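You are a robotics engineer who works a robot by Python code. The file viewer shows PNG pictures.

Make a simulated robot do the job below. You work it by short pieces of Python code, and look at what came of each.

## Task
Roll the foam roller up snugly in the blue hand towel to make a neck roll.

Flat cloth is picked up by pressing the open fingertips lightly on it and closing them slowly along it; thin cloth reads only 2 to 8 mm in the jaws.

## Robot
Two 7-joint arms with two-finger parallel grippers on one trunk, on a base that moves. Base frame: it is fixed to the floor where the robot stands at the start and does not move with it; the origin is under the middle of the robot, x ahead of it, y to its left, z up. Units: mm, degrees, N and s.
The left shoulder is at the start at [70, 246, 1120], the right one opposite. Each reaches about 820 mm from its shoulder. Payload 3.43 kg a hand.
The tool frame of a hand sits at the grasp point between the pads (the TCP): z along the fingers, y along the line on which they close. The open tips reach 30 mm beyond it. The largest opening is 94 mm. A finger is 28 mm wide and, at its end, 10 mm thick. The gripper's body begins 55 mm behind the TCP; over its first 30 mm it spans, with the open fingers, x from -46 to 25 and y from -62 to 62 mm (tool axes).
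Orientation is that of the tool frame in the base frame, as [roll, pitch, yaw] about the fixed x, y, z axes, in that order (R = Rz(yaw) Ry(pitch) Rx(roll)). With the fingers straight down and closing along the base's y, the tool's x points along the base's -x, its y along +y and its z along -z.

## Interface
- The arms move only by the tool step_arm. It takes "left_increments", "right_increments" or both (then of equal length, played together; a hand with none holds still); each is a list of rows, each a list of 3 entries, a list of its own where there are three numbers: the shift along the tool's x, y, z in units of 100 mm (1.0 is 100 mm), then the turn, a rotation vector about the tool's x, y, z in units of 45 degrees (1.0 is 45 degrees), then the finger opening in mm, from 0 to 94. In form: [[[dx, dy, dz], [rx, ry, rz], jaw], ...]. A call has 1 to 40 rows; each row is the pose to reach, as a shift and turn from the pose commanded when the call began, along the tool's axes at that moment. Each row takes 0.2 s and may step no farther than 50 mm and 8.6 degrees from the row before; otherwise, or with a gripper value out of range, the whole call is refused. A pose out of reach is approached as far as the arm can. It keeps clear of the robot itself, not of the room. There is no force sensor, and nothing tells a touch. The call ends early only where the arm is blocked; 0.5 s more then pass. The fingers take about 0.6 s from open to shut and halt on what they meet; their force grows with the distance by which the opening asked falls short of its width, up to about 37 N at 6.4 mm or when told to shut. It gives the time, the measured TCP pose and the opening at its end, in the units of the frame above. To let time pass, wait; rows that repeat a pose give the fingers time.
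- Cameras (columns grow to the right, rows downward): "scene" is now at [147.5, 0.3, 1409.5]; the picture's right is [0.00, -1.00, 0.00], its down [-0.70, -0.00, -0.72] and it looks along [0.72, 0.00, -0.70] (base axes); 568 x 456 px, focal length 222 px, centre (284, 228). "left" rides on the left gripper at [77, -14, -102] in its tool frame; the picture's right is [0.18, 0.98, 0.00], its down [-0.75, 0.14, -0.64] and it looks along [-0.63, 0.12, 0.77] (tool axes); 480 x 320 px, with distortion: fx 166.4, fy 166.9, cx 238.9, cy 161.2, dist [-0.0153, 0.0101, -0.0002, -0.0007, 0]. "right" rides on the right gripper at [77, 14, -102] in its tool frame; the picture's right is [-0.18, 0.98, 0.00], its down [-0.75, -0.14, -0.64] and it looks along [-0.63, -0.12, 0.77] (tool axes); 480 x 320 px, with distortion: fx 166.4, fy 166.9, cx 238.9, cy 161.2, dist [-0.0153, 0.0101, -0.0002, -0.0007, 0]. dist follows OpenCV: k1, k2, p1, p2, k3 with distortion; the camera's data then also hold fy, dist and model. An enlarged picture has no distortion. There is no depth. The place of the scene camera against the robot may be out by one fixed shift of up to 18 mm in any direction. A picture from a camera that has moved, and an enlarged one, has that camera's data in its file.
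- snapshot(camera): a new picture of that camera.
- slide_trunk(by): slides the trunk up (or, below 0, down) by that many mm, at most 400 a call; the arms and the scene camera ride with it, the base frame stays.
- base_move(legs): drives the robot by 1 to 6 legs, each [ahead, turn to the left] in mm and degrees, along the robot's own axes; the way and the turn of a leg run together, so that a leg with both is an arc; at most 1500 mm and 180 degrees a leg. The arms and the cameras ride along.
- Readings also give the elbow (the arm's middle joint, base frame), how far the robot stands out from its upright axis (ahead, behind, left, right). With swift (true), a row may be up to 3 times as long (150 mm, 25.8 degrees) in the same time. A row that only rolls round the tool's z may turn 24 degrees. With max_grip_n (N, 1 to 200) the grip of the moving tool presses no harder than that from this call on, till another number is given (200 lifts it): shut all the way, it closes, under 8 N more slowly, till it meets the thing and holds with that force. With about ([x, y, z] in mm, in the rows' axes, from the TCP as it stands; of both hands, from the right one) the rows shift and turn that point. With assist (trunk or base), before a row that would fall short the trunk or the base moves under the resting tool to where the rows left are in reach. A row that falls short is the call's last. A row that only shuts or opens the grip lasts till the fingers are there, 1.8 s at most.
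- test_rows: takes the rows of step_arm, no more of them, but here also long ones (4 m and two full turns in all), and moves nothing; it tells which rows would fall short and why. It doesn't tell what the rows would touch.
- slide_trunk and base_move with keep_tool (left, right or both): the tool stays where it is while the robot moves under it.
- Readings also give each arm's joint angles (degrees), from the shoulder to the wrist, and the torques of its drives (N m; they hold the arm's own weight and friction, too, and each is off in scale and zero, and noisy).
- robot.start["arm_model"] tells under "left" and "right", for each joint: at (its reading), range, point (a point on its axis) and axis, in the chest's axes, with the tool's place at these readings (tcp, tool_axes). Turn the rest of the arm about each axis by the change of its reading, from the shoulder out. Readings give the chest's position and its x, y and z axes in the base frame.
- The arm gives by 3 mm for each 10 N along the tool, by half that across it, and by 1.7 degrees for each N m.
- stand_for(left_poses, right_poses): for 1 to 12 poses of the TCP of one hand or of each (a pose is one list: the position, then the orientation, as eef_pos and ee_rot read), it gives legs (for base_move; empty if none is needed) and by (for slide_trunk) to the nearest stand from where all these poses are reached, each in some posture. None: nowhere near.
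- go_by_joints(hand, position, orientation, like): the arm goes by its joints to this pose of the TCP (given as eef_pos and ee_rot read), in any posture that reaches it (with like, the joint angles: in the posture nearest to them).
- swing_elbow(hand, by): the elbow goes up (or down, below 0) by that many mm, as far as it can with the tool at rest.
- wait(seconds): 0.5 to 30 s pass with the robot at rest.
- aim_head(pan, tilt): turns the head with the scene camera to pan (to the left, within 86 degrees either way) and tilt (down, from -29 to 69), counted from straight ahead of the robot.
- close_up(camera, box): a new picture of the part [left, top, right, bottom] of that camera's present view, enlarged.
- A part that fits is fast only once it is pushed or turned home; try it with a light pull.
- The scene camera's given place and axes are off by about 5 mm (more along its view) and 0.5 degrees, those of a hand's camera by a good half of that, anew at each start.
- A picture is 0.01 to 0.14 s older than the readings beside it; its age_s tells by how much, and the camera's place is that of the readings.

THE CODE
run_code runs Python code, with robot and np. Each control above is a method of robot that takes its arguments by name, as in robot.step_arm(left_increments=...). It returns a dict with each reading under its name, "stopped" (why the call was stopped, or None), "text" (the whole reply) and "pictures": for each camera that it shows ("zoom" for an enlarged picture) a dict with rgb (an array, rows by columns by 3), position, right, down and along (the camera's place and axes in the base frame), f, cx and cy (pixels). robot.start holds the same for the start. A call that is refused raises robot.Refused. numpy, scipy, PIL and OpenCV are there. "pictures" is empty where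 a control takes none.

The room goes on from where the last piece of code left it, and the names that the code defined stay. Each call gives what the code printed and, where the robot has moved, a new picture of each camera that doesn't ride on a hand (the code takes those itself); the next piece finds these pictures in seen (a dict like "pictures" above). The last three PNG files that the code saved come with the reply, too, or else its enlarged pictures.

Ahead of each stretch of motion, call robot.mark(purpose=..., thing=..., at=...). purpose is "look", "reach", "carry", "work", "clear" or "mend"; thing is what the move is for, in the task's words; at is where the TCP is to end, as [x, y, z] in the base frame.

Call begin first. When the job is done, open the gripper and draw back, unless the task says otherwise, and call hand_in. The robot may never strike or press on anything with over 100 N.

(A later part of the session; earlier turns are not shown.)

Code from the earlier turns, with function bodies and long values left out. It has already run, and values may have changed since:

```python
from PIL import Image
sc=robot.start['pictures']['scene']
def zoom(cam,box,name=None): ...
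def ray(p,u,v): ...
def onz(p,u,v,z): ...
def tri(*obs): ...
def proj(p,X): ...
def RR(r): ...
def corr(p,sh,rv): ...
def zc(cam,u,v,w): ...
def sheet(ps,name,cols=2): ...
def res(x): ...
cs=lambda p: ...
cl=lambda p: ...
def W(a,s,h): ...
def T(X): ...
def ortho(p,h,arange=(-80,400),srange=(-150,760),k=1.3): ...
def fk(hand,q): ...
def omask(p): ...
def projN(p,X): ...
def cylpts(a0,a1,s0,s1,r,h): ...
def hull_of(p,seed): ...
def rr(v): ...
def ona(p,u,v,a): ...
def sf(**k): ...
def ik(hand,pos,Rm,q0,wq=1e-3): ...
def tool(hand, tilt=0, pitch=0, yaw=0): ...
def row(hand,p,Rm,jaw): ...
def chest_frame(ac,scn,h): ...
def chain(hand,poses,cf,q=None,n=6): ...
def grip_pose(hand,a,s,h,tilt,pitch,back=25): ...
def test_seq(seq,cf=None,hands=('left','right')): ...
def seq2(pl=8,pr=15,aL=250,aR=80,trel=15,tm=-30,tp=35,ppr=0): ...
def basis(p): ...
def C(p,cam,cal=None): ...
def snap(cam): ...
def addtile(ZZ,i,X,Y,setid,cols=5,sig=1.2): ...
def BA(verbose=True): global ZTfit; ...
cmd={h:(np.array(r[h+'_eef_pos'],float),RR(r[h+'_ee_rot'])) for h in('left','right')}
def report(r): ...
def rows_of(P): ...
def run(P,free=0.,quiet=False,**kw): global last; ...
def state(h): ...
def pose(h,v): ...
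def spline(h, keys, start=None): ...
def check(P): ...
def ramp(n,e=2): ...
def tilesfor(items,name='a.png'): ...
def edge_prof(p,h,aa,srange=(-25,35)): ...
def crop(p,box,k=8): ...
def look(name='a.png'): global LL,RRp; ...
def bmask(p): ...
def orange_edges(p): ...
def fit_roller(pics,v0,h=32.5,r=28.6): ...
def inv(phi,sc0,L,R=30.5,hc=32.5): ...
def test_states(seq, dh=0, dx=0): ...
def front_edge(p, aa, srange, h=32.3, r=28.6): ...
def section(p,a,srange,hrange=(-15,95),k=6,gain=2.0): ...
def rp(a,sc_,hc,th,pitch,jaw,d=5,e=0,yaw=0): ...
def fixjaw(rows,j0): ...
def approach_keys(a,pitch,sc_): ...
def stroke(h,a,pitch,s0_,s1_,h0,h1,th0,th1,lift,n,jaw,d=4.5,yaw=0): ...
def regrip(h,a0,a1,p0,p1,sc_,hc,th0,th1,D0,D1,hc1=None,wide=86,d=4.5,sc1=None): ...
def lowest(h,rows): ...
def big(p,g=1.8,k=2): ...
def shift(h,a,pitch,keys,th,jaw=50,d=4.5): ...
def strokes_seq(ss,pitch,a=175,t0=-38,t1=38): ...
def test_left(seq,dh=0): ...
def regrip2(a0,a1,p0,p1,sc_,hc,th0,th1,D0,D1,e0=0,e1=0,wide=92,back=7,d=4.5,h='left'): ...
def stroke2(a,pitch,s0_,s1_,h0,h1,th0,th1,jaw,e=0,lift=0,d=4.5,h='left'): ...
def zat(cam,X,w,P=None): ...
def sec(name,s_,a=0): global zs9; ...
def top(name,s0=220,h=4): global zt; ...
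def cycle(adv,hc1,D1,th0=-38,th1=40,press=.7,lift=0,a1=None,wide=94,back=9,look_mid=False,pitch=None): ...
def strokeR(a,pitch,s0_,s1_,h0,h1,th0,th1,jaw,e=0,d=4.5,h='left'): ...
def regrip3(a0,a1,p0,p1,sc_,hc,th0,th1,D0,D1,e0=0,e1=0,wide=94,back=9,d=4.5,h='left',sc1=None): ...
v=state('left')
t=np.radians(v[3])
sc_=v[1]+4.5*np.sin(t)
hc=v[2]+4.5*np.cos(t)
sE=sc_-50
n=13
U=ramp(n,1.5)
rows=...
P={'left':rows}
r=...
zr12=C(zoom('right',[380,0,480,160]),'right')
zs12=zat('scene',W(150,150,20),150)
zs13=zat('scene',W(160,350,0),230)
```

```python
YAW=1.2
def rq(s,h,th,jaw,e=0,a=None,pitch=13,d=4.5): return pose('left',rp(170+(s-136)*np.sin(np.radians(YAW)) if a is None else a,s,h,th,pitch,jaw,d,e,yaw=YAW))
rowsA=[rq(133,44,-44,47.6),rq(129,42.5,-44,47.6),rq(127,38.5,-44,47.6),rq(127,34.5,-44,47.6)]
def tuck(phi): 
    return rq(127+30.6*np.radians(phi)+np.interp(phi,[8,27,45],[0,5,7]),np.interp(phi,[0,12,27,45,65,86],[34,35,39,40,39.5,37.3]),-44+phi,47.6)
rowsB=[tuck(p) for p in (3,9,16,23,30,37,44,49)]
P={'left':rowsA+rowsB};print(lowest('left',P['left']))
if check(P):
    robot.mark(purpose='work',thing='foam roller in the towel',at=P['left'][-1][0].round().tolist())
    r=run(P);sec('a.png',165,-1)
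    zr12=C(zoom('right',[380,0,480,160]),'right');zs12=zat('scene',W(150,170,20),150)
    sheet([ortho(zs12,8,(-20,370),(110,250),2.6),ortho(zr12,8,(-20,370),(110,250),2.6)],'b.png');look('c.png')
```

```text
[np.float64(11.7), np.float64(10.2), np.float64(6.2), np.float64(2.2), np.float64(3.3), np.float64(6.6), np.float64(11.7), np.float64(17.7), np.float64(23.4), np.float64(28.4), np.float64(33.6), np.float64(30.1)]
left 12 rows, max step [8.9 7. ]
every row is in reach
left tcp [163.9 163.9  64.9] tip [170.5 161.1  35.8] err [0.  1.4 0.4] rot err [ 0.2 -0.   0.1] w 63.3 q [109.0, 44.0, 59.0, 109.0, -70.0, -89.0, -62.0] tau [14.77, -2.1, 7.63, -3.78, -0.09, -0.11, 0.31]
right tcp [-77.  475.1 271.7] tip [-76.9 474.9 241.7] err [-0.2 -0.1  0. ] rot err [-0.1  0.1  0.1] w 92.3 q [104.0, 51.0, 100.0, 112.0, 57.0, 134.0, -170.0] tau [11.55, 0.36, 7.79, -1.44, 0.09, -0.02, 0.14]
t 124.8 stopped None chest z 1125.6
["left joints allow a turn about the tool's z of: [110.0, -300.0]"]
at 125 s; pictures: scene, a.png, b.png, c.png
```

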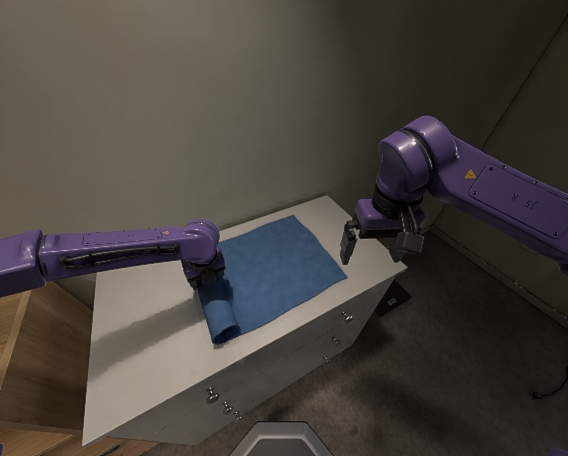

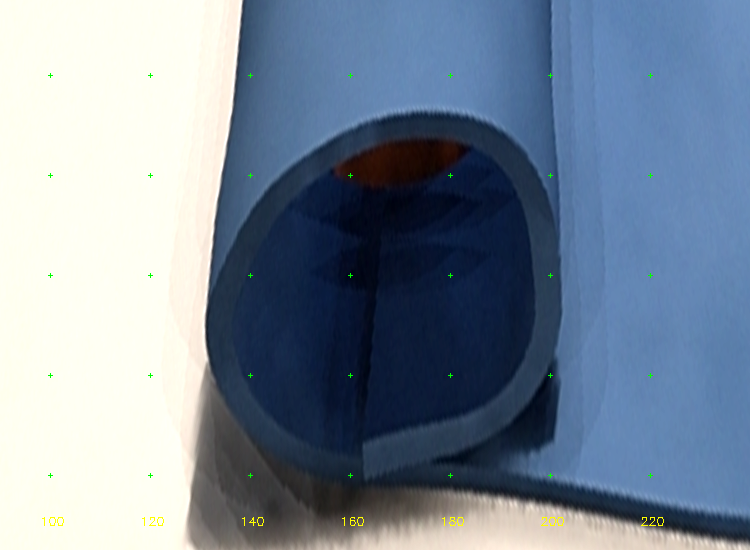

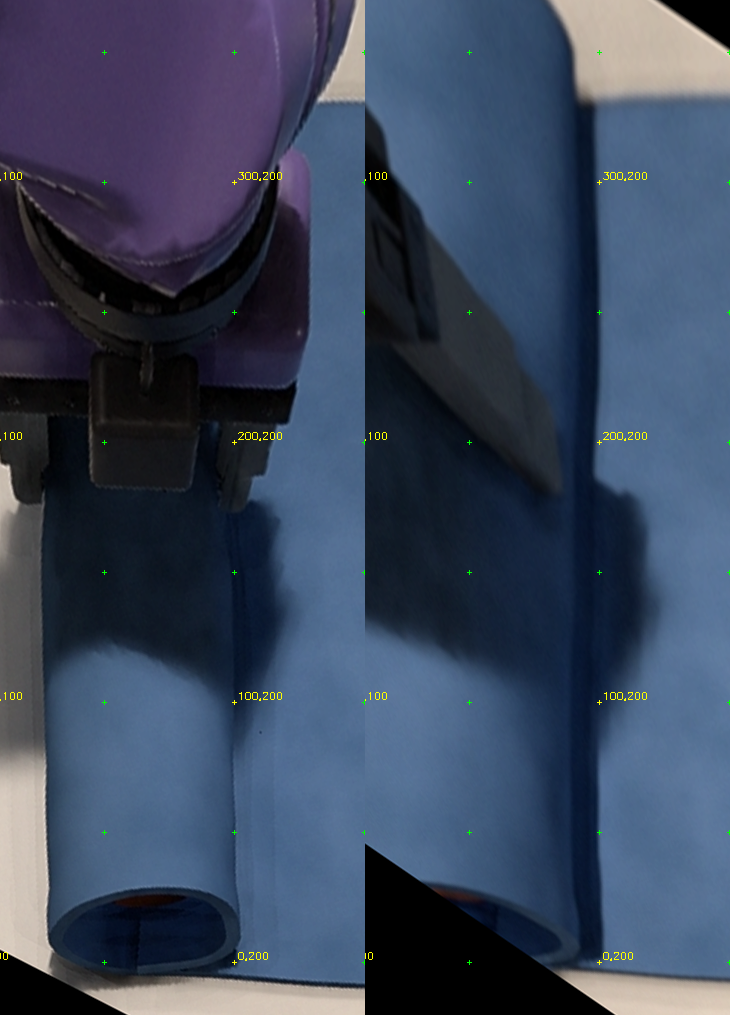

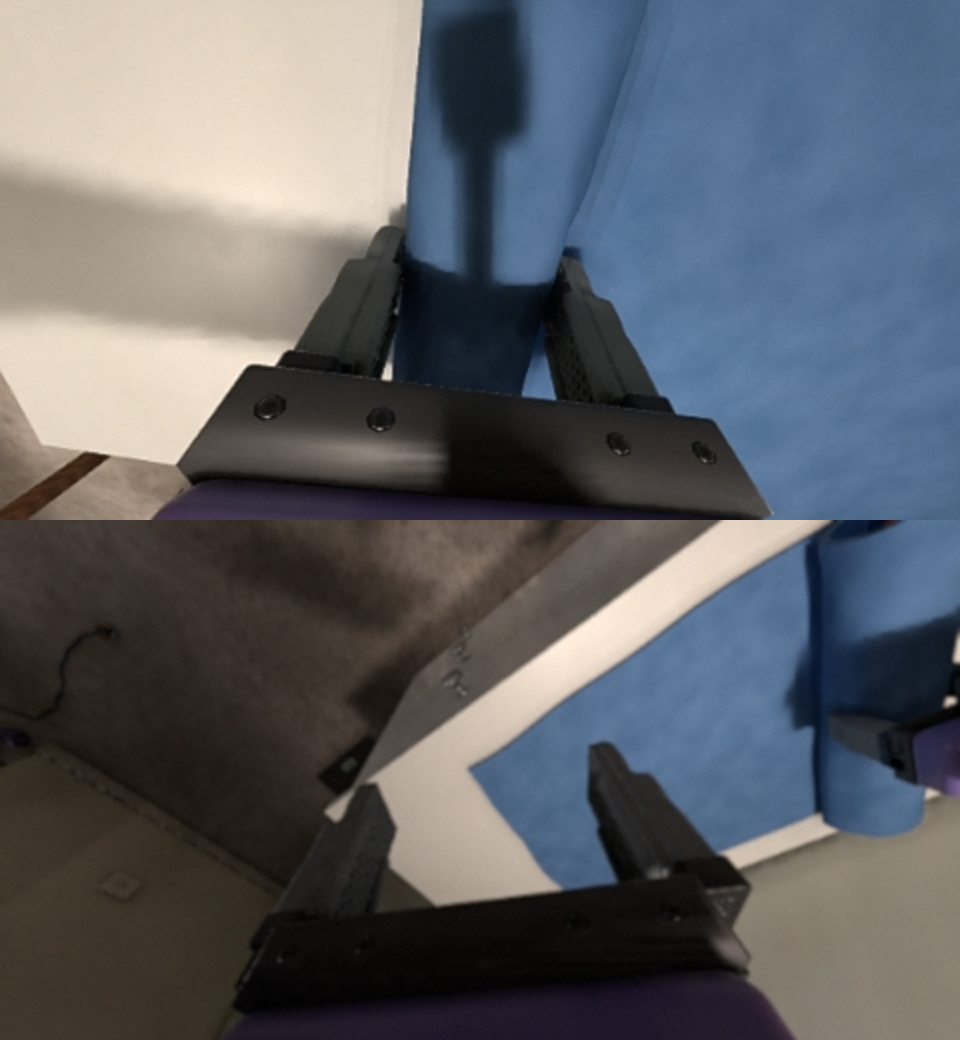

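```python
P={'left':[tuck(p) for p in (53,60,67,74,81,86)]}
if check(P):
    robot.mark(purpose='work',thing='foam roller in the towel',at=P['left'][-1][0].round().tolist())
    r=run(P);sec('a.png',182,-1);look('c.png');top('b.png',100)
print(127+30.6*np.radians(86)+7)
```

```text
left 6 rows, max step [6.8 7. ]
every row is in reach
left tcp [164.9 198.7  56.8] tip [171.1 178.9  35.2] err [0.4 2.1 1.1] rot err [ 0.3 -0.2  0.2] w 63.1 q [106.0, 8.0, 48.0, 77.0, -38.0, -121.0, -57.0] tau [16.96, -0.32, 4.56, -5.39, -0.12, -0.33, 0.33]
right tcp [-77.1 475.3 271.7] tip [-77.1 475.1 241.7] err [-0.3  0.2  0. ] rot err [ 0.  -0.1  0. ] w 92.3 q [105.0, 51.0, 100.0, 112.0, 57.0, 135.0, -170.0] tau [11.12, 0.48, 7.86, -1.24, 0.13, -0.03, 0.14]
t 126.7 stopped None chest z 1125.0
["left joints allow a turn about the tool's z of: [140.0, -170.0]"]
179.93008459548278
at 127 s; pictures: scene, a.png, c.png, b.png
```

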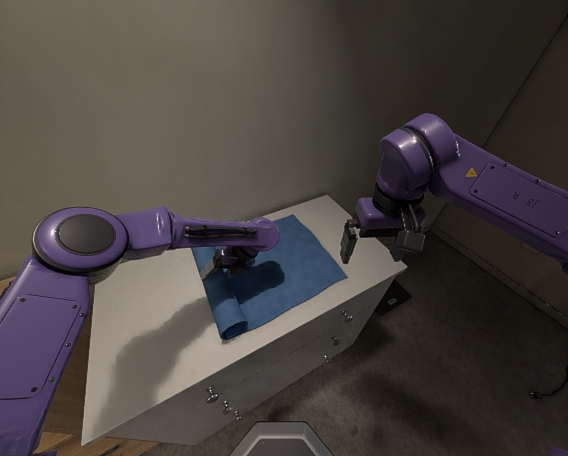

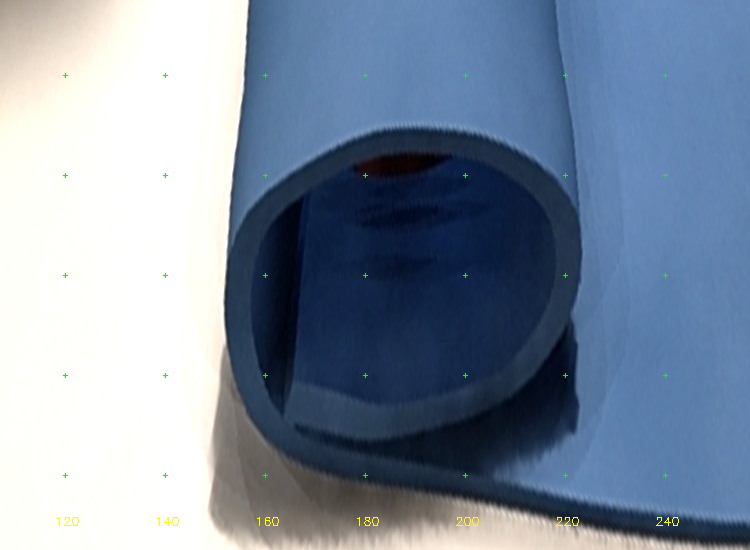

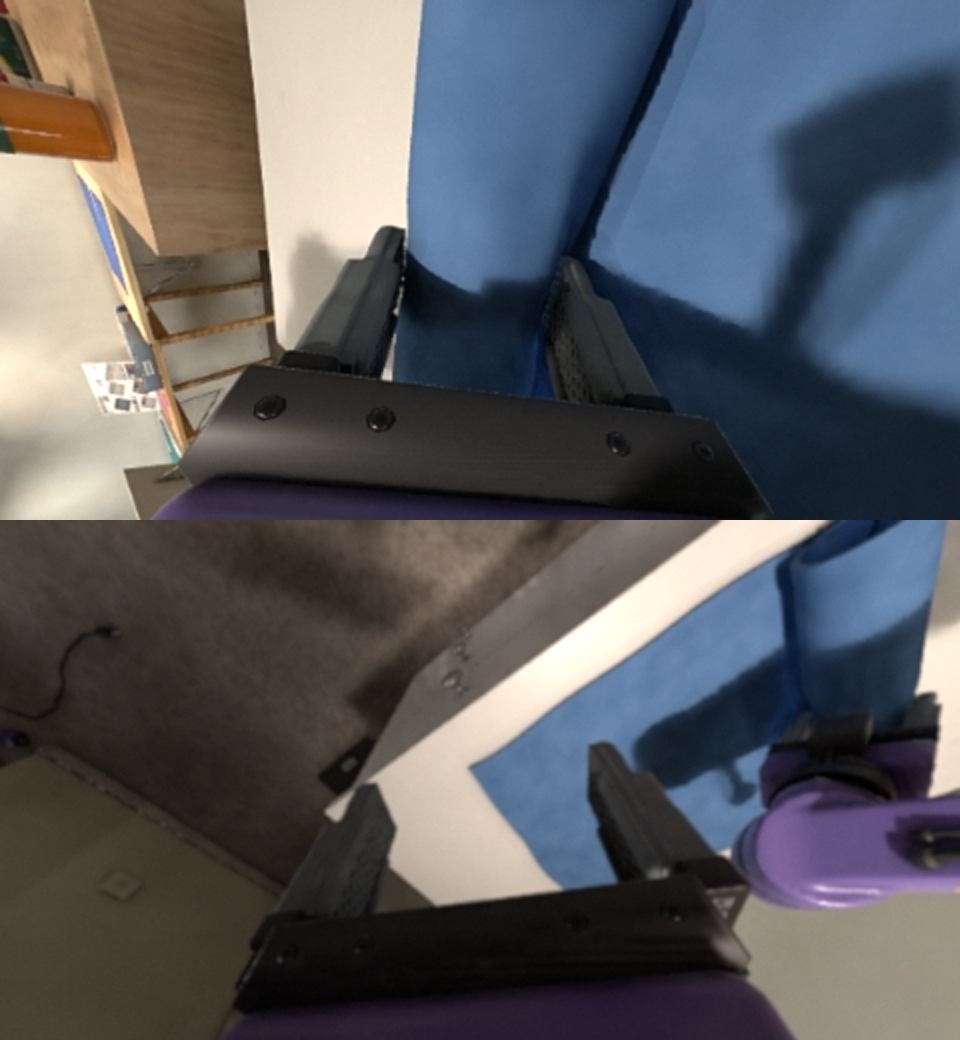

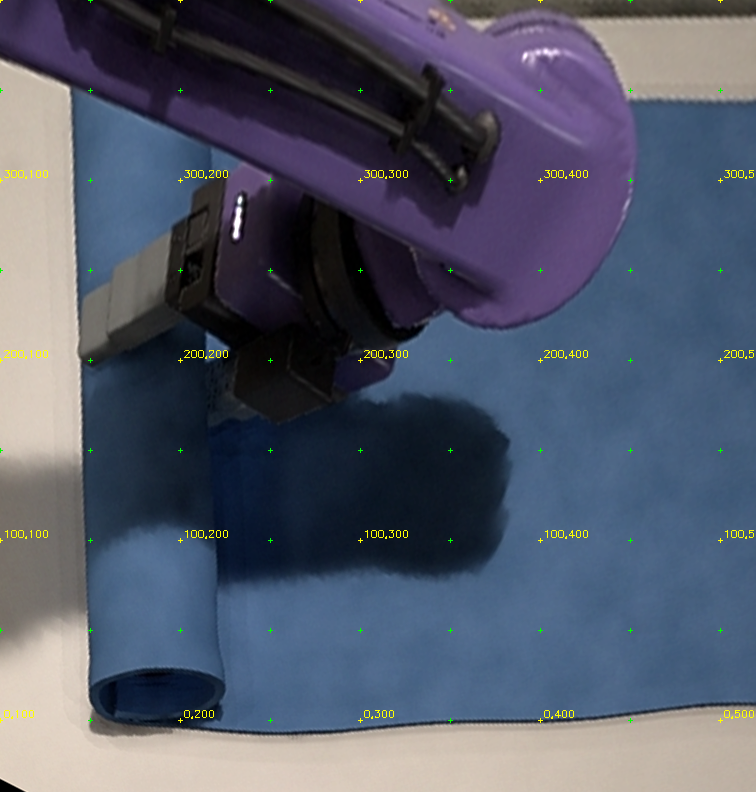

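```python
G=dict(s=180.5,hc=37.5,th=42,D=63.3,e=0)
def aof(s): return 170+(s-136)*np.sin(np.radians(YAW))
def regrip4(th1,D1,e1,wide,back,ds=0):
    D0,e0,th0=G['D'],G['e'],G['th']
    rows=[(cmd['left'][0],cmd['left'][1],min(94,D0+7))]
    n=max(8,int(np.ceil(abs(th0-th1)/7.9+1.5)))
    for i,u in enumerate(ramp(n,2)):
        th=th0+(th1-th0)*u
        w=min(wide,np.interp(i,[0,1,2,n-4,n-3,n-2,n-1],[D0+13,D0+20,wide,wide,D1+21,D1+14,D1+7]))
        lo=np.clip((abs(th)-10)/25,0,1);D=D0+(D1-D0)*u
        e=e0+(e1-e0)*u-np.sign(th)*lo*max(0,(w-D)/2-4.5)
        rows.append(rq(G['s']+ds*u,G['hc'],th,w,e,d=4.5-np.interp(i,[-1,1.5,n-3.5,n-1],[0,back,back,0])))
    out=[];j=0
    for p,Rm,w in rows:
        if abs(w-j)>=3.2: j=w
        out.append((p,Rm,j))
    out.append((out[-1][0],out[-1][1],D1-16))
    return out
ee=lambda w:-1.6 if round((w-57.0)/3.15)%2 else 0.
def do_regrip(th1,D1,wide=88,back=7):
    P={'left':regrip4(th1,D1,ee(D1),wide,back)}
    if not check(P): return False
    robot.mark(purpose='reach',thing='foam roller in the towel',at=P['left'][-1][0].round().tolist())
    r=run(P,quiet=True);w=r['left_width'];print('grip',w,'err',(T(r['left_eef_pos'])-T(cmd['left'][0])).round(1),r['left_joint torques'][:2])
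    G.update(th=th1,D=w,e=ee(w),jaw=D1-16,e_grip=ee(D1));return 60<w<90
def do_stroke(th1,adv,hc1,dh=0):
    n=int(np.ceil(abs(th1-G['th'])/7.6+1))
    P={'left':[rq(G['s']+adv*u,G['hc']+(hc1-G['hc'])*u+dh*min(1,4*u,4*(1-u)),G['th']+(th1-G['th'])*u,G['jaw'],G['e_grip']+(G['e']-G['e_grip'])*min(1,5*u)) for u in ramp(n,1.5)]}
    if not check(P): return False
    robot.mark(purpose='work',thing='foam roller in the towel',at=P['left'][-1][0].round().tolist())
    r=run(P,quiet=True);print('end',r['left_width'],'err',(T(r['left_eef_pos'])-T(cmd['left'][0])).round(1),r['left_joint angles'],r['left_joint torques'][:2],r['t'])
    G.update(s=G['s']+adv,hc=hc1,th=th1);return True
ims=[]
if do_regrip(-40,63.3):
    ims.append(sec(None,G['s'],-1))
    if do_stroke(42,43,37.5,-.5): ims.append(sec(None,G['s'],-1));top('b.png',130)
sheet(ims,'a.png',1)
```

```text
left 14 rows, max step [6.6 7.9]
every row is in reach
["left joints allow a turn about the tool's z of: [90.0, -250.0]"]
grip 63.7 err [0.5 2.6 1.3] [11.51, -2.04]
left 12 rows, max step [7.1 7.5]
every row is in reach
["left joints allow a turn about the tool's z of: [140.0, -160.0]"]
end 63.6 err [1.  0.7 0.8] [102.5, 0.8, 48.9, 65.9, -34.8, -123.6, -58.3] [17.46, -0.07] 133.8
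at 134 s; pictures: scene, b.png, a.png
```

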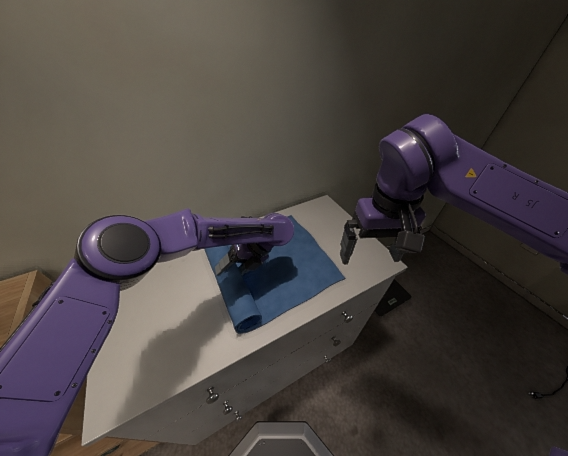

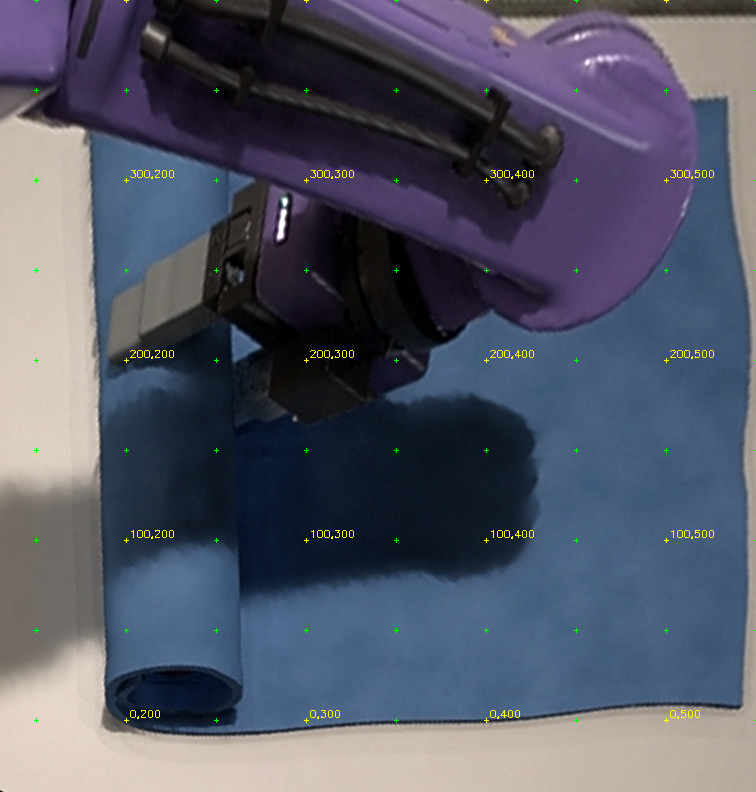

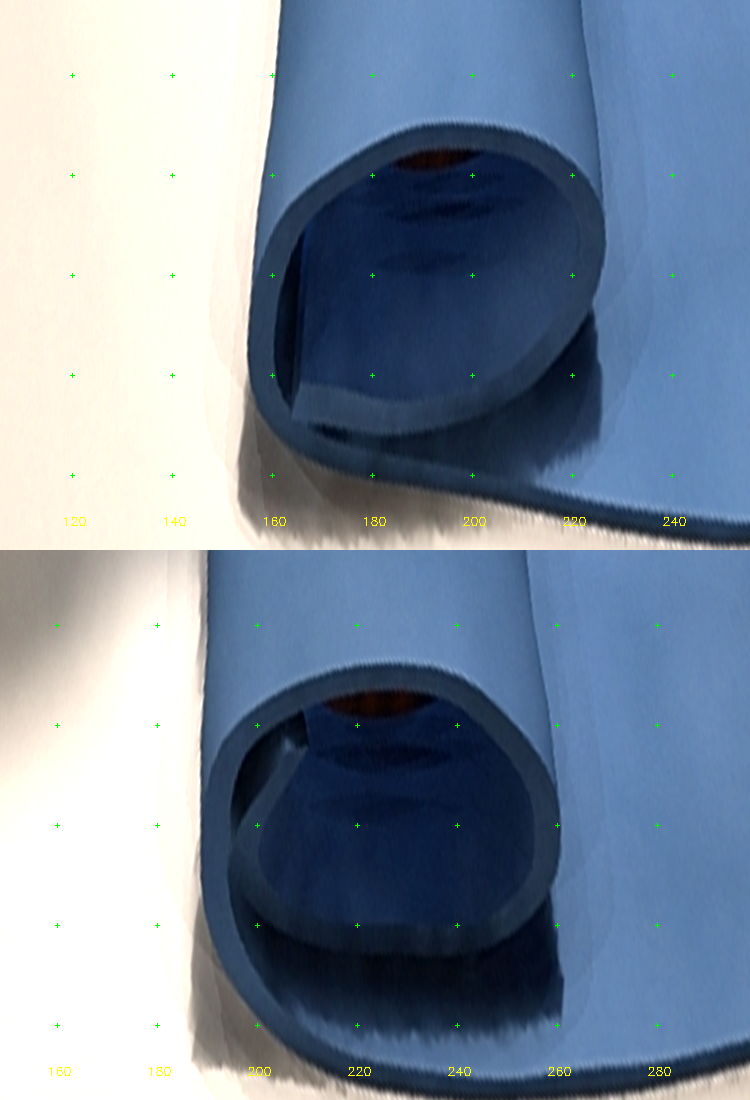

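```python
ims=[]
if do_regrip(-40,66.5,wide=90):
    ims.append(sec(None,G['s'],-1))
    if do_stroke(42,20,38,1.5): ims.append(sec(None,G['s'],-1));top('b.png',150)
sheet(ims,'a.png',1)
```

```text
left 14 rows, max step [6.6 7.9]
every row is in reach
["left joints allow a turn about the tool's z of: [100.0, -240.0]"]
grip 63.7 err [-0.5  1.3  1.2] [13.49, -1.81]
left 12 rows, max step [5.8 7.5]
every row is in reach
["left joints allow a turn about the tool's z of: [140.0, -150.0]"]
end 63.8 err [-0.5  1.2  1.4] [100.1, -2.9, 49.7, 59.0, -33.4, -126.4, -58.7] [17.72, -0.3] 141.2
at 141 s; pictures: scene, b.png, a.png
```

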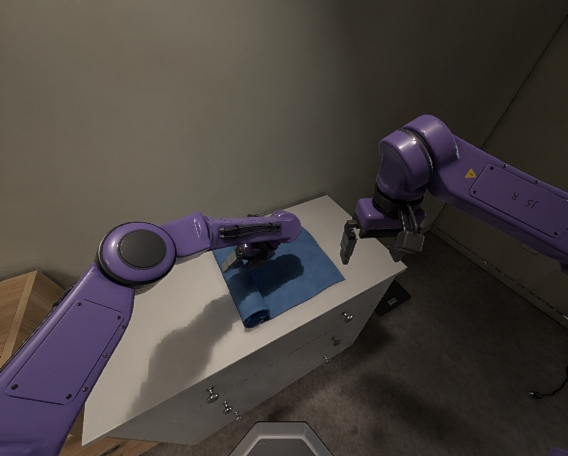

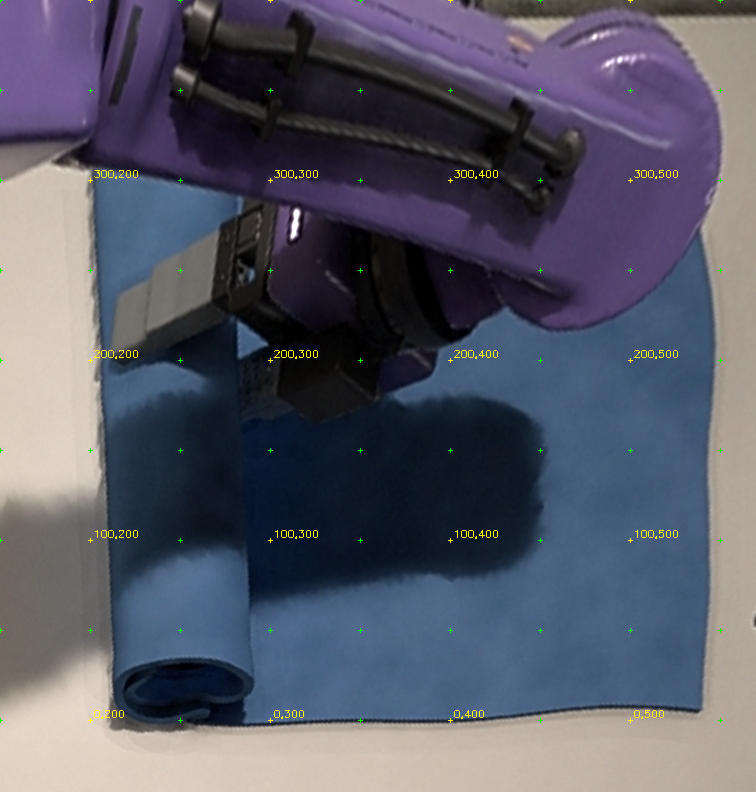

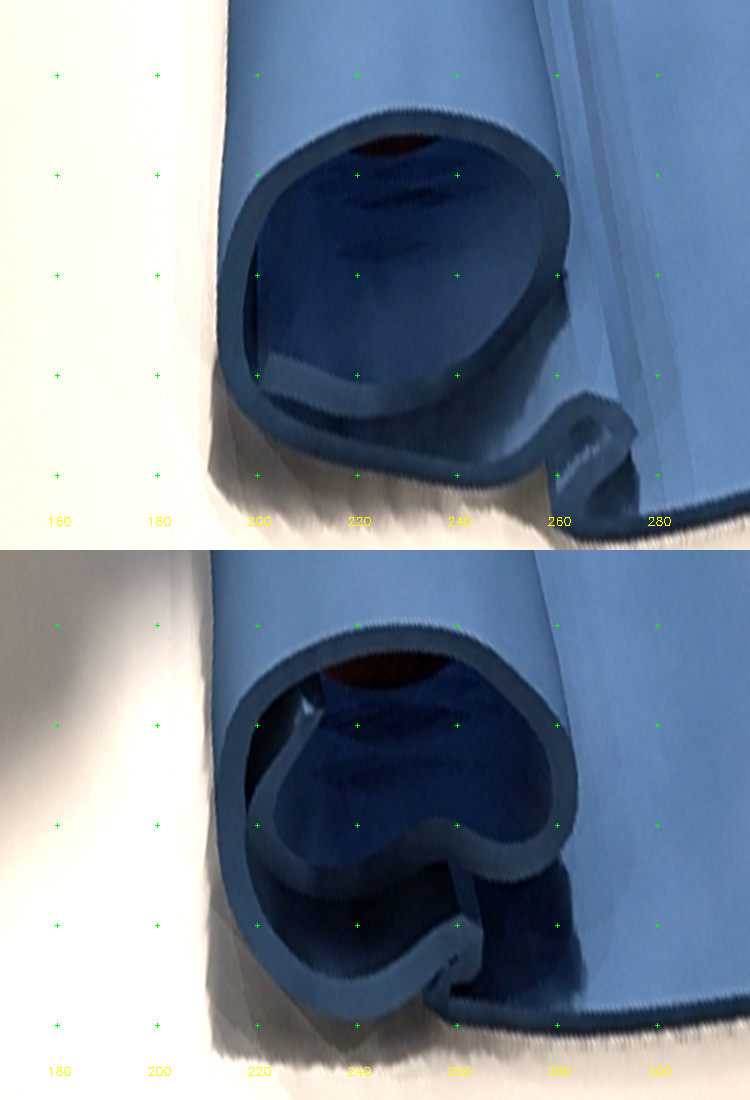

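```python
P={'left':[rq(G['s']+ds,38+dh,42,G['jaw'],G['e']) for ds,dh in [(-1,3),(-5,7),(-12,8),(-20,8),(-27,6),(-31,3),(-32,1)]]}
if check(P):
    robot.mark(purpose='mend',thing='blue hand towel',at=P['left'][-1][0].round().tolist())
    r=run(P);G['s']-=32;G['hc']=39
    sec('a.png',G['s'],-1);top('b.png',130);look('c.png')
s_=G['s']
for aL,aR,pr,t0 in [(240,75,22,0),(240,75,22,-10),(240,75,28,-15),(235,70,28,-25),(245,70,30,-35)]:
    L=lambda th,w=70,d=4.5:rp(aL,s_,39,th,12,w,d);R_=lambda th,w=70,d=4.5:rp(aR,s_,39,th,pr,w,d)
    seq=[(None,[-10,385,185,15,12,-12,94]),(None,rp(60,s_,39,35,pr,94,-60)),(None,rp(60,s_,39,20,pr,94)),(L(0),rp(60,s_,39,30,pr,94)),(L(-40),R_(42)),(L(0),R_((42+t0)/2)),(L(42),R_(t0)),(L(0),R_((42+t0)/2)),(L(-40),R_(42))]
    print(aL,aR,pr,t0,test_states(seq)[:220])
```

```text
left 7 rows, max step [8. 0.]
every row is in reach
left tcp [164.8 228.5  56.9] tip [171.3 208.8  35.2] err [-0.4  0.3 -0.5] rot err [ 0.   0.2 -0. ] w 63.8 q [103.0, 4.0, 50.0, 70.0, -36.0, -124.0, -56.0] tau [18.94, 0.75, 4.38, -5.34, -0.3, -0.59, 0.34]
right tcp [-76.8 475.5 271.6] tip [-76.9 475.3 241.6] err [-0.   0.3 -0.1] rot err [ 0.  -0.1  0. ] w 92.3 q [105.0, 51.0, 100.0, 112.0, 57.0, 135.0, -170.0] tau [11.36, -0.15, 7.79, -1.27, 0.04, -0.02, 0.13]
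t 143.1 stopped None chest z 1124.1
["left joints allow a turn about the tool's z of: [140.0, -160.0]"]
240 75 22 0 every row is in reach
240 75 22 -10 every row is in reach
240 75 28 -15 every row is in reach
235 70 28 -25 every row is in reach
245 70 30 -35 every row is in reach
at 143 s; pictures: scene, a.png, b.png, c.png
```

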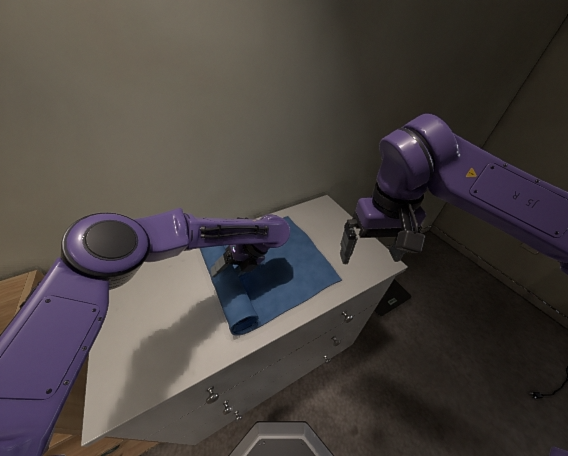

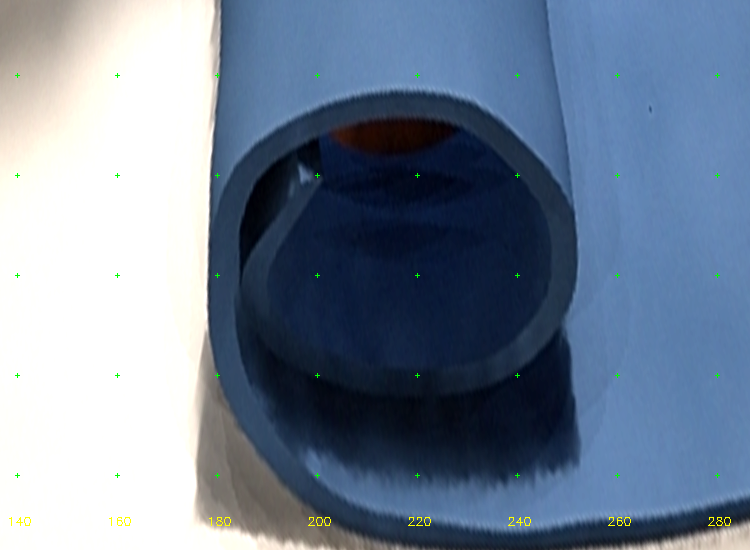

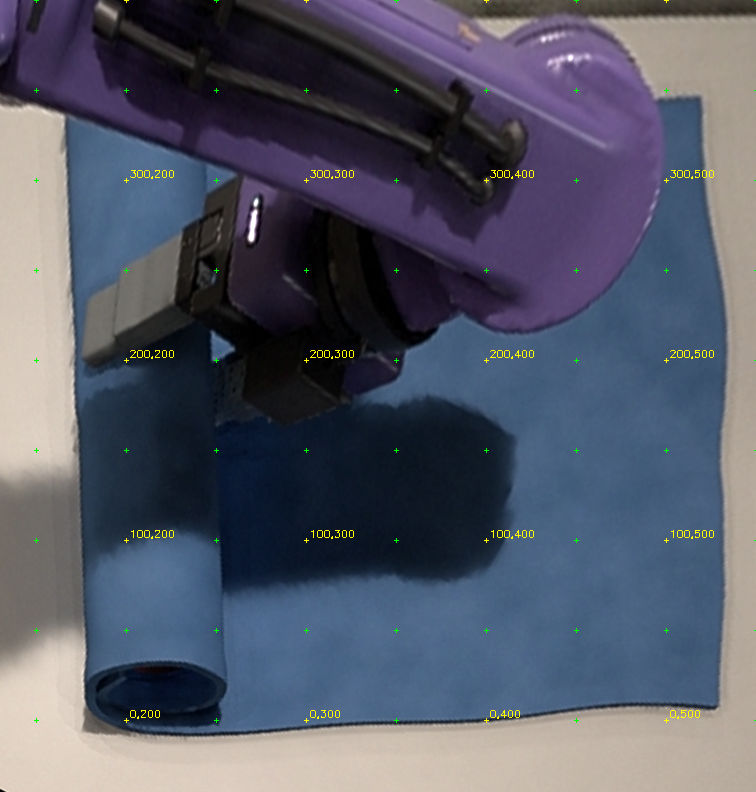

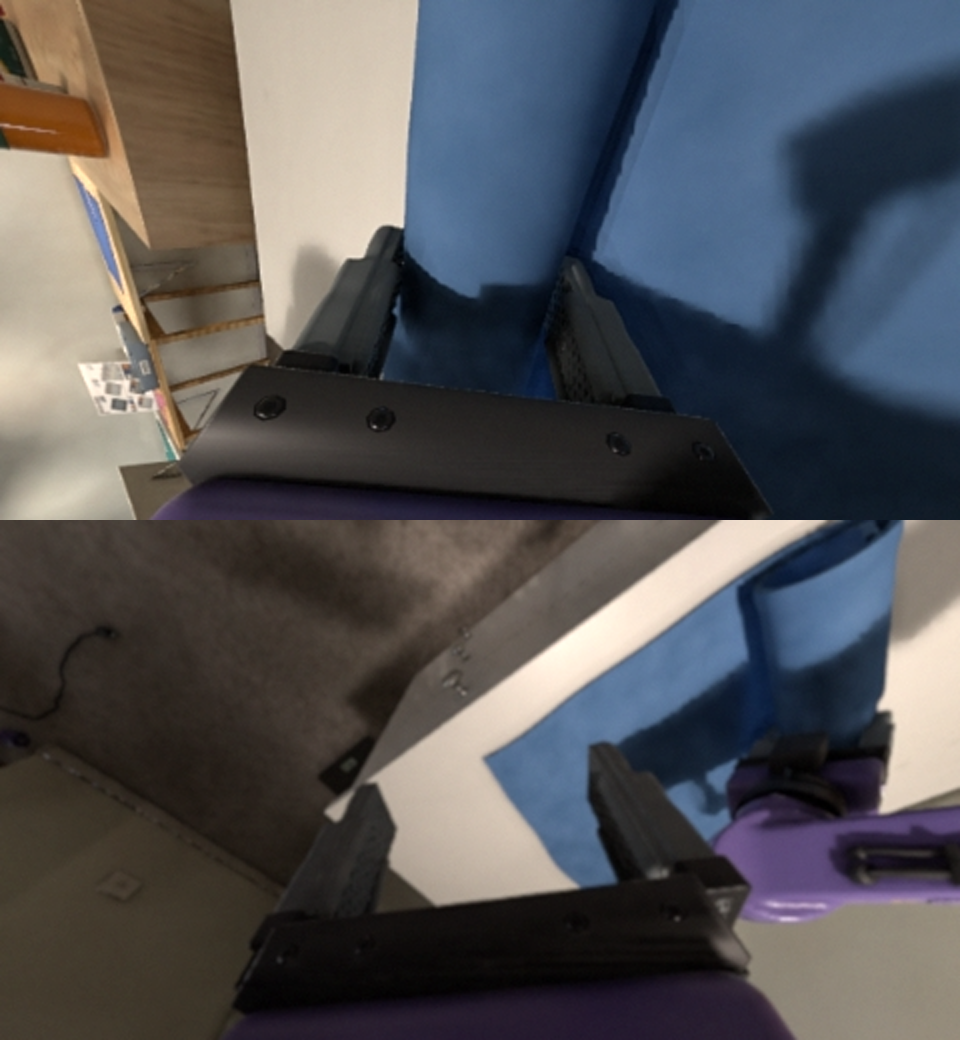

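```python
YAW=1.3
H={'left':dict(a=171.7,pitch=13,d=4.5,th=42,D=63.8,e=0,jaw=G['jaw']),'right':dict(a=70,pitch=26,d=3.0,th=-18,D=66.8,e=-1.6,jaw=50.8)}
RS=dict(s=211.7,hc=39.,phi=120.)
def hp(h,a,hc,th,pitch,jaw,d,e,s=None):
    s=RS['s'] if s is None else s
    return pose(h,rp(a,s-(a-172)*np.tan(np.radians(YAW)),hc,th,pitch,jaw,d,e,yaw=YAW))
sR=RS['s']+2.3
keys=[(2,state('right')+[6,-20,-12,1,2,2,0]),(6,[10,335,160,6,14,-9,92]),(10,[52,222,105,-8,23,0,92]),(12,rp(64,sR,39,-15,26,92,-30,-1.6,YAW)),(14,rp(70,sR,39,-18,26,90,0,-1.6,YAW)),(15,rp(70,sR,39,-18,26,76,3,-1.6,YAW))]
rows=fixjaw(spline('right',keys),94);rows.append((rows[-1][0],rows[-1][1],50.8))
P={'right':rows}
if check(P):
    robot.mark(purpose='reach',thing='foam roller in the towel',at=P['right'][-1][0].round().tolist())
    r=run(P,max_grip_n=10);sec('a.png',RS['s'],-1);look('b.png')
```

```text
right 16 rows, max step [46.6  5.6]
every row is in reach
left tcp [165.1 228.1  56.7] tip [171.5 208.4  35. ] err [-0.1 -0.1 -0.7] rot err [ 0.   0.2 -0.1] w 63.8 q [103.0, 4.0, 50.0, 70.0, -36.0, -124.0, -56.0] tau [18.84, -0.45, 5.03, -5.86, -0.2, -0.52, 0.4]
right tcp [ 56.8 204.8  58.5] tip [ 70.1 213.   32.9] err [ 0.2 -0.5 -2.8] rot err [-0.1 -0.  -0.2] w 66.0 q [92.0, -4.0, 76.0, 96.0, 28.0, 103.0, -139.0] tau [12.1, 0.19, 8.26, 0.01, -0.79, -0.31, 0.18]
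t 147.9 stopped None chest z 1124.7
["right joints allow a turn about the tool's z of: [280.0, -50.0]"]
at 148 s; pictures: scene, a.png, b.png
```

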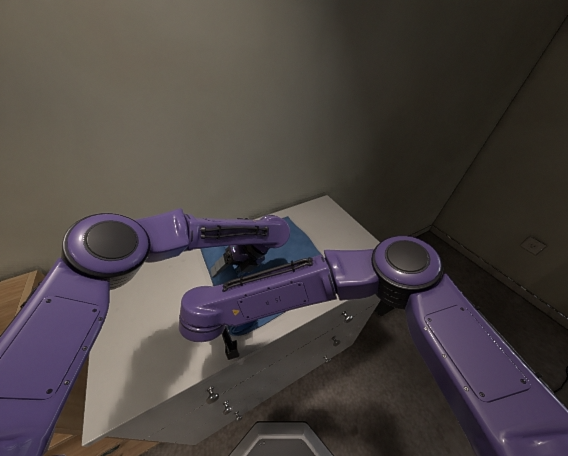

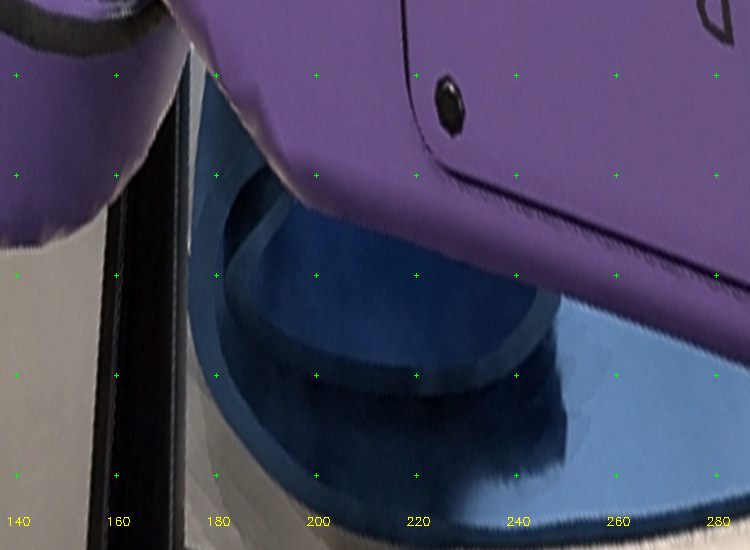

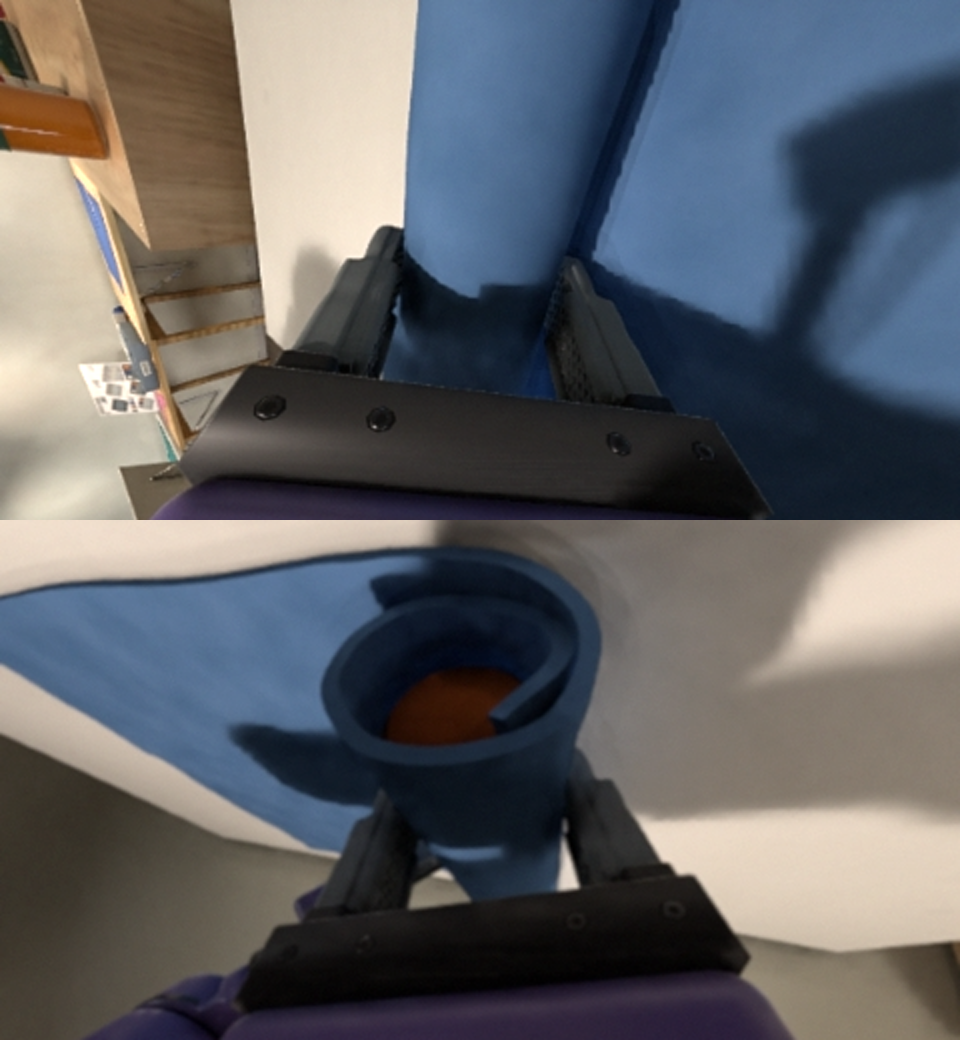

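```python
cmd['right']=(cmd['right'][0]-np.array([0,0,2.3]),cmd['right'][1]);H['right'].update(d=5.2,D=66.0)
def layers(phi,th): return (1+(phi>90+th)+(phi>450+th)+(phi>810+th),1+(phi>270+th)+(phi>630+th))
def rest(phi): return float(np.interp(phi,[335,365,695,725],[37.5,41.3,41.3,45.1]))
def half(mv,th_end,rt,th_new,a_new=None,d_new=None,lift=1.5,adv=0,close=True,go=True):
    M,Rt=H[mv],H[rt];phi0=RS['phi'];phi1=phi0+th_end-M['th']
    nr,nf=layers(phi1,th_new);D1=57.0+3.15*(nr+nf);e1=(nf-nr)*1.6
    a_new=Rt['a'] if a_new is None else a_new;d_new=Rt['d'] if d_new is None else d_new
    n=max(8,int(np.ceil(max(abs(th_end-M['th']),abs(Rt['th']-th_new))/7.9+1.5)));U=ramp(n,2)
    A_=[(cmd[mv][0],cmd[mv][1],M['jaw'])];B_=[(cmd[rt][0],cmd[rt][1],min(94,Rt['D']+7))];D0=Rt['D'];j=B_[0][2]
    for i,u in enumerate(U):
        hc=rest(phi0+(phi1-phi0)*u)+(RS['hc']-rest(phi0))*(1-u)+lift*u;s=RS['s']+adv*u
        A_.append(hp(mv,M['a'],hc,M['th']+(th_end-M['th'])*u,M['pitch'],M['jaw'],M['d'],M['e'],s))
        th=Rt['th']+(th_new-Rt['th'])*u;wide=min(94,max(D0,D1)+24)
        w=min(wide,np.interp(i,[0,1,2,n-4,n-3,n-2,n-1],[D0+14,D0+21,wide,wide,D1+24,D1+18,D1+11]))
        if abs(w-j)>=3.2: j=w
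        lo=np.clip((abs(th)-10)/25,0,1);D=D0+(D1-D0)*u
        e=Rt['e']+(e1-Rt['e'])*u-np.sign(th)*lo*max(0,(j-D)/2-5.5)
        d=Rt['d']+(d_new-Rt['d'])*u-np.interp(i,[-1,1.5,n-3.5,n-1],[0,9,9,0])
        B_.append(hp(rt,Rt['a']+(a_new-Rt['a'])*u,hc,th,Rt['pitch'],j,d,e,s))
    A_.append(A_[-1]);B_.append((B_[-1][0],B_[-1][1],D1-16))
    P={mv:A_,rt:B_};print('lowest',min(lowest(mv,A_)),min(lowest(rt,B_)),'expect',round(D1,1))
    if not check(P) or not go: return False
    robot.mark(purpose='work',thing='foam roller in the towel',at=A_[-1][0].round().tolist())
    r=run(P,quiet=True);w=r[rt+'_width']
    print('t',r['t'],'grip',w,r[mv+'_width'],{h:(T(r[h+'_eef_pos'])-T(cmd[h][0])).round(1).tolist() for h in H},r['left_joint torques'][0],r['right_joint torques'][0])
    M['th']=th_end;Rt.update(a=a_new,d=d_new,th=th_new,D=w,e=e1,jaw=D1-16);RS.update(phi=phi1,hc=hc,s=RS['s']+adv)
    return abs(w-D1)<8
def views():
    look('c.png');top('b.png',130);sec('a.png',RS['s'],-1)
half('right',40,'left',-40,a_new=238);views();print(RS)
```

```text
lowest 7.6 3.1 expect 66.5
right 14 rows, max step [2.1 5.6]
left 14 rows, max step [8.8 7.9]
every row is in reach
["left joints allow a turn about the tool's z of: [80.0, -260.0]", "right joints allow a turn about the tool's z of: [360.0, -50.0]"]
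t 157.8 grip 65.8 66.0 {'left': [0.7, 1.7, 1.0], 'right': [-0.1, -0.4, 0.1]} 14.86 12.67
{'s': 211.7, 'hc': np.float64(39.0), 'phi': 178.0}
at 158 s; pictures: scene, c.png, b.png, a.png
```

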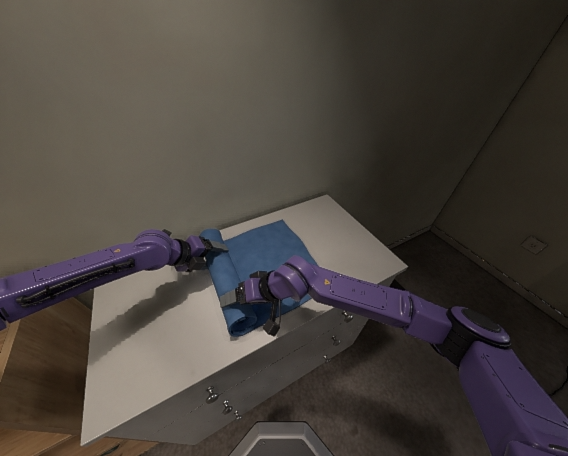

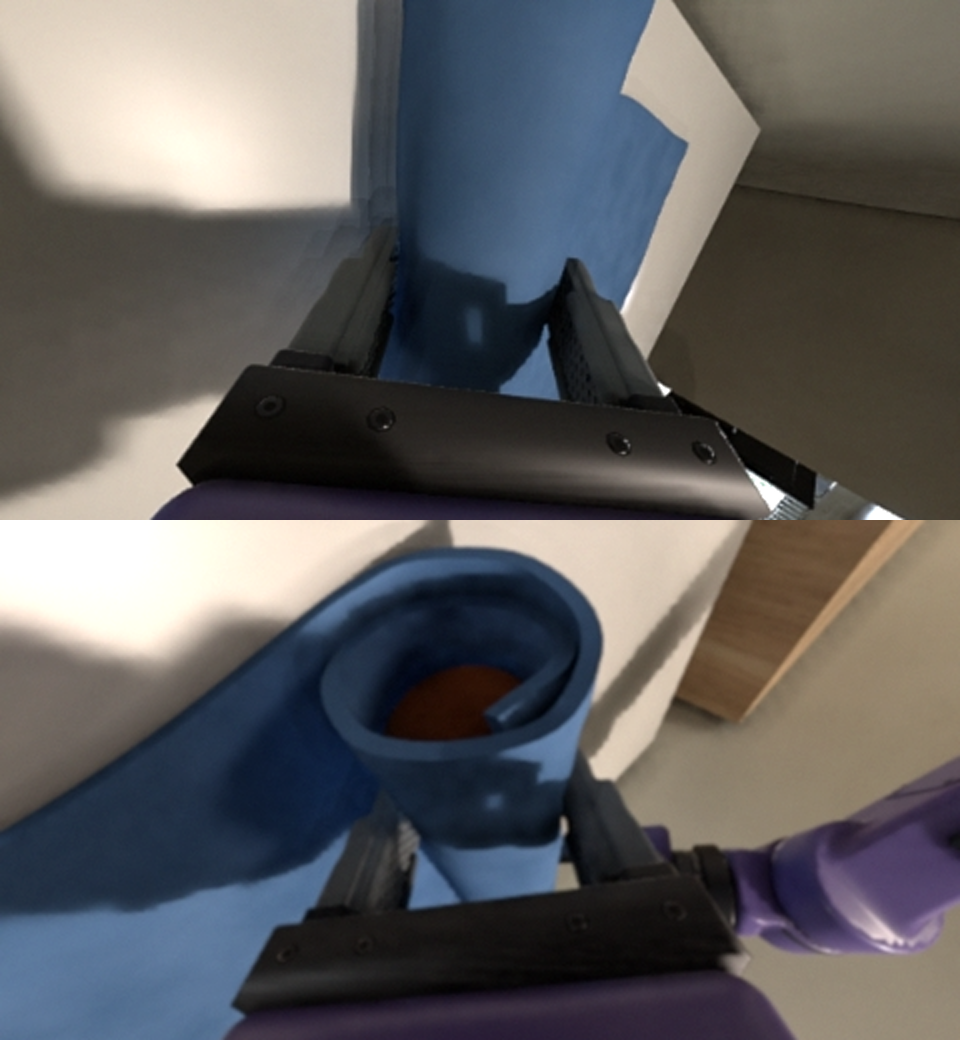

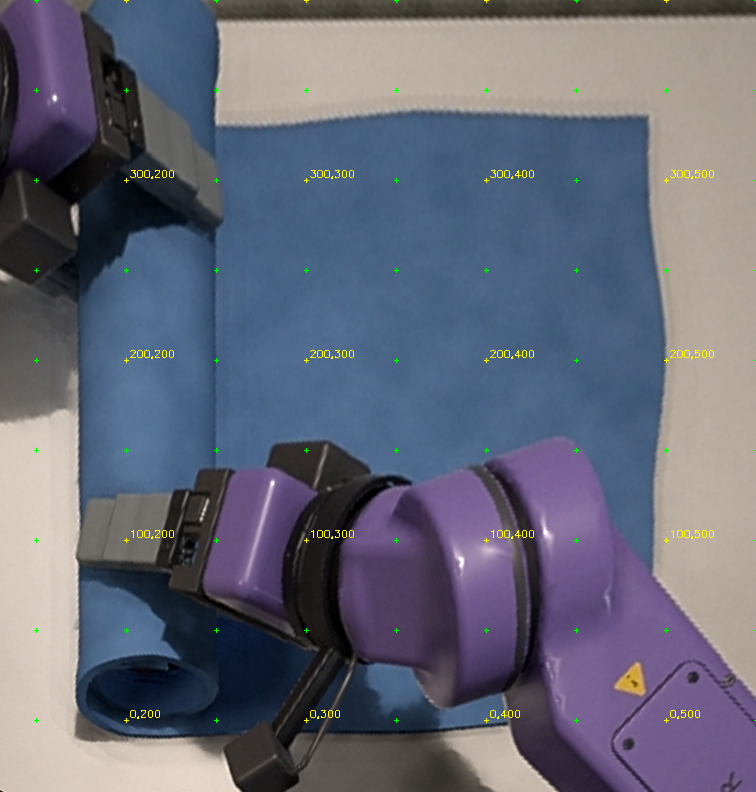

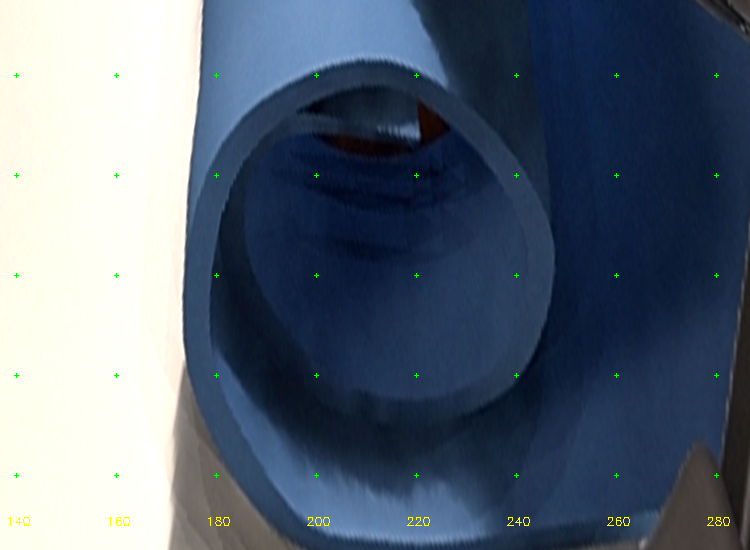

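```python
YAW=0.6;RS['phi']=190.
ok=half('left',40,'right',-24,d_new=3.5);views();print(RS)
```

```text
lowest 7.4 4.8 expect 69.6
left 14 rows, max step [3.3 7.7]
right 14 rows, max step [6.1 6.2]
every row is in reach
["left joints allow a turn about the tool's z of: [120.0, -260.0]", "right joints allow a turn about the tool's z of: [290.0, -50.0]"]
t 167.3 grip 68.5 65.7 {'left': [-0.9, 0.2, -0.1], 'right': [-1.2, -0.7, 2.3]} 19.7 12.11
{'s': 211.7, 'hc': np.float64(39.0), 'phi': 270.0}
at 167 s; pictures: scene, c.png, b.png, a.png
```

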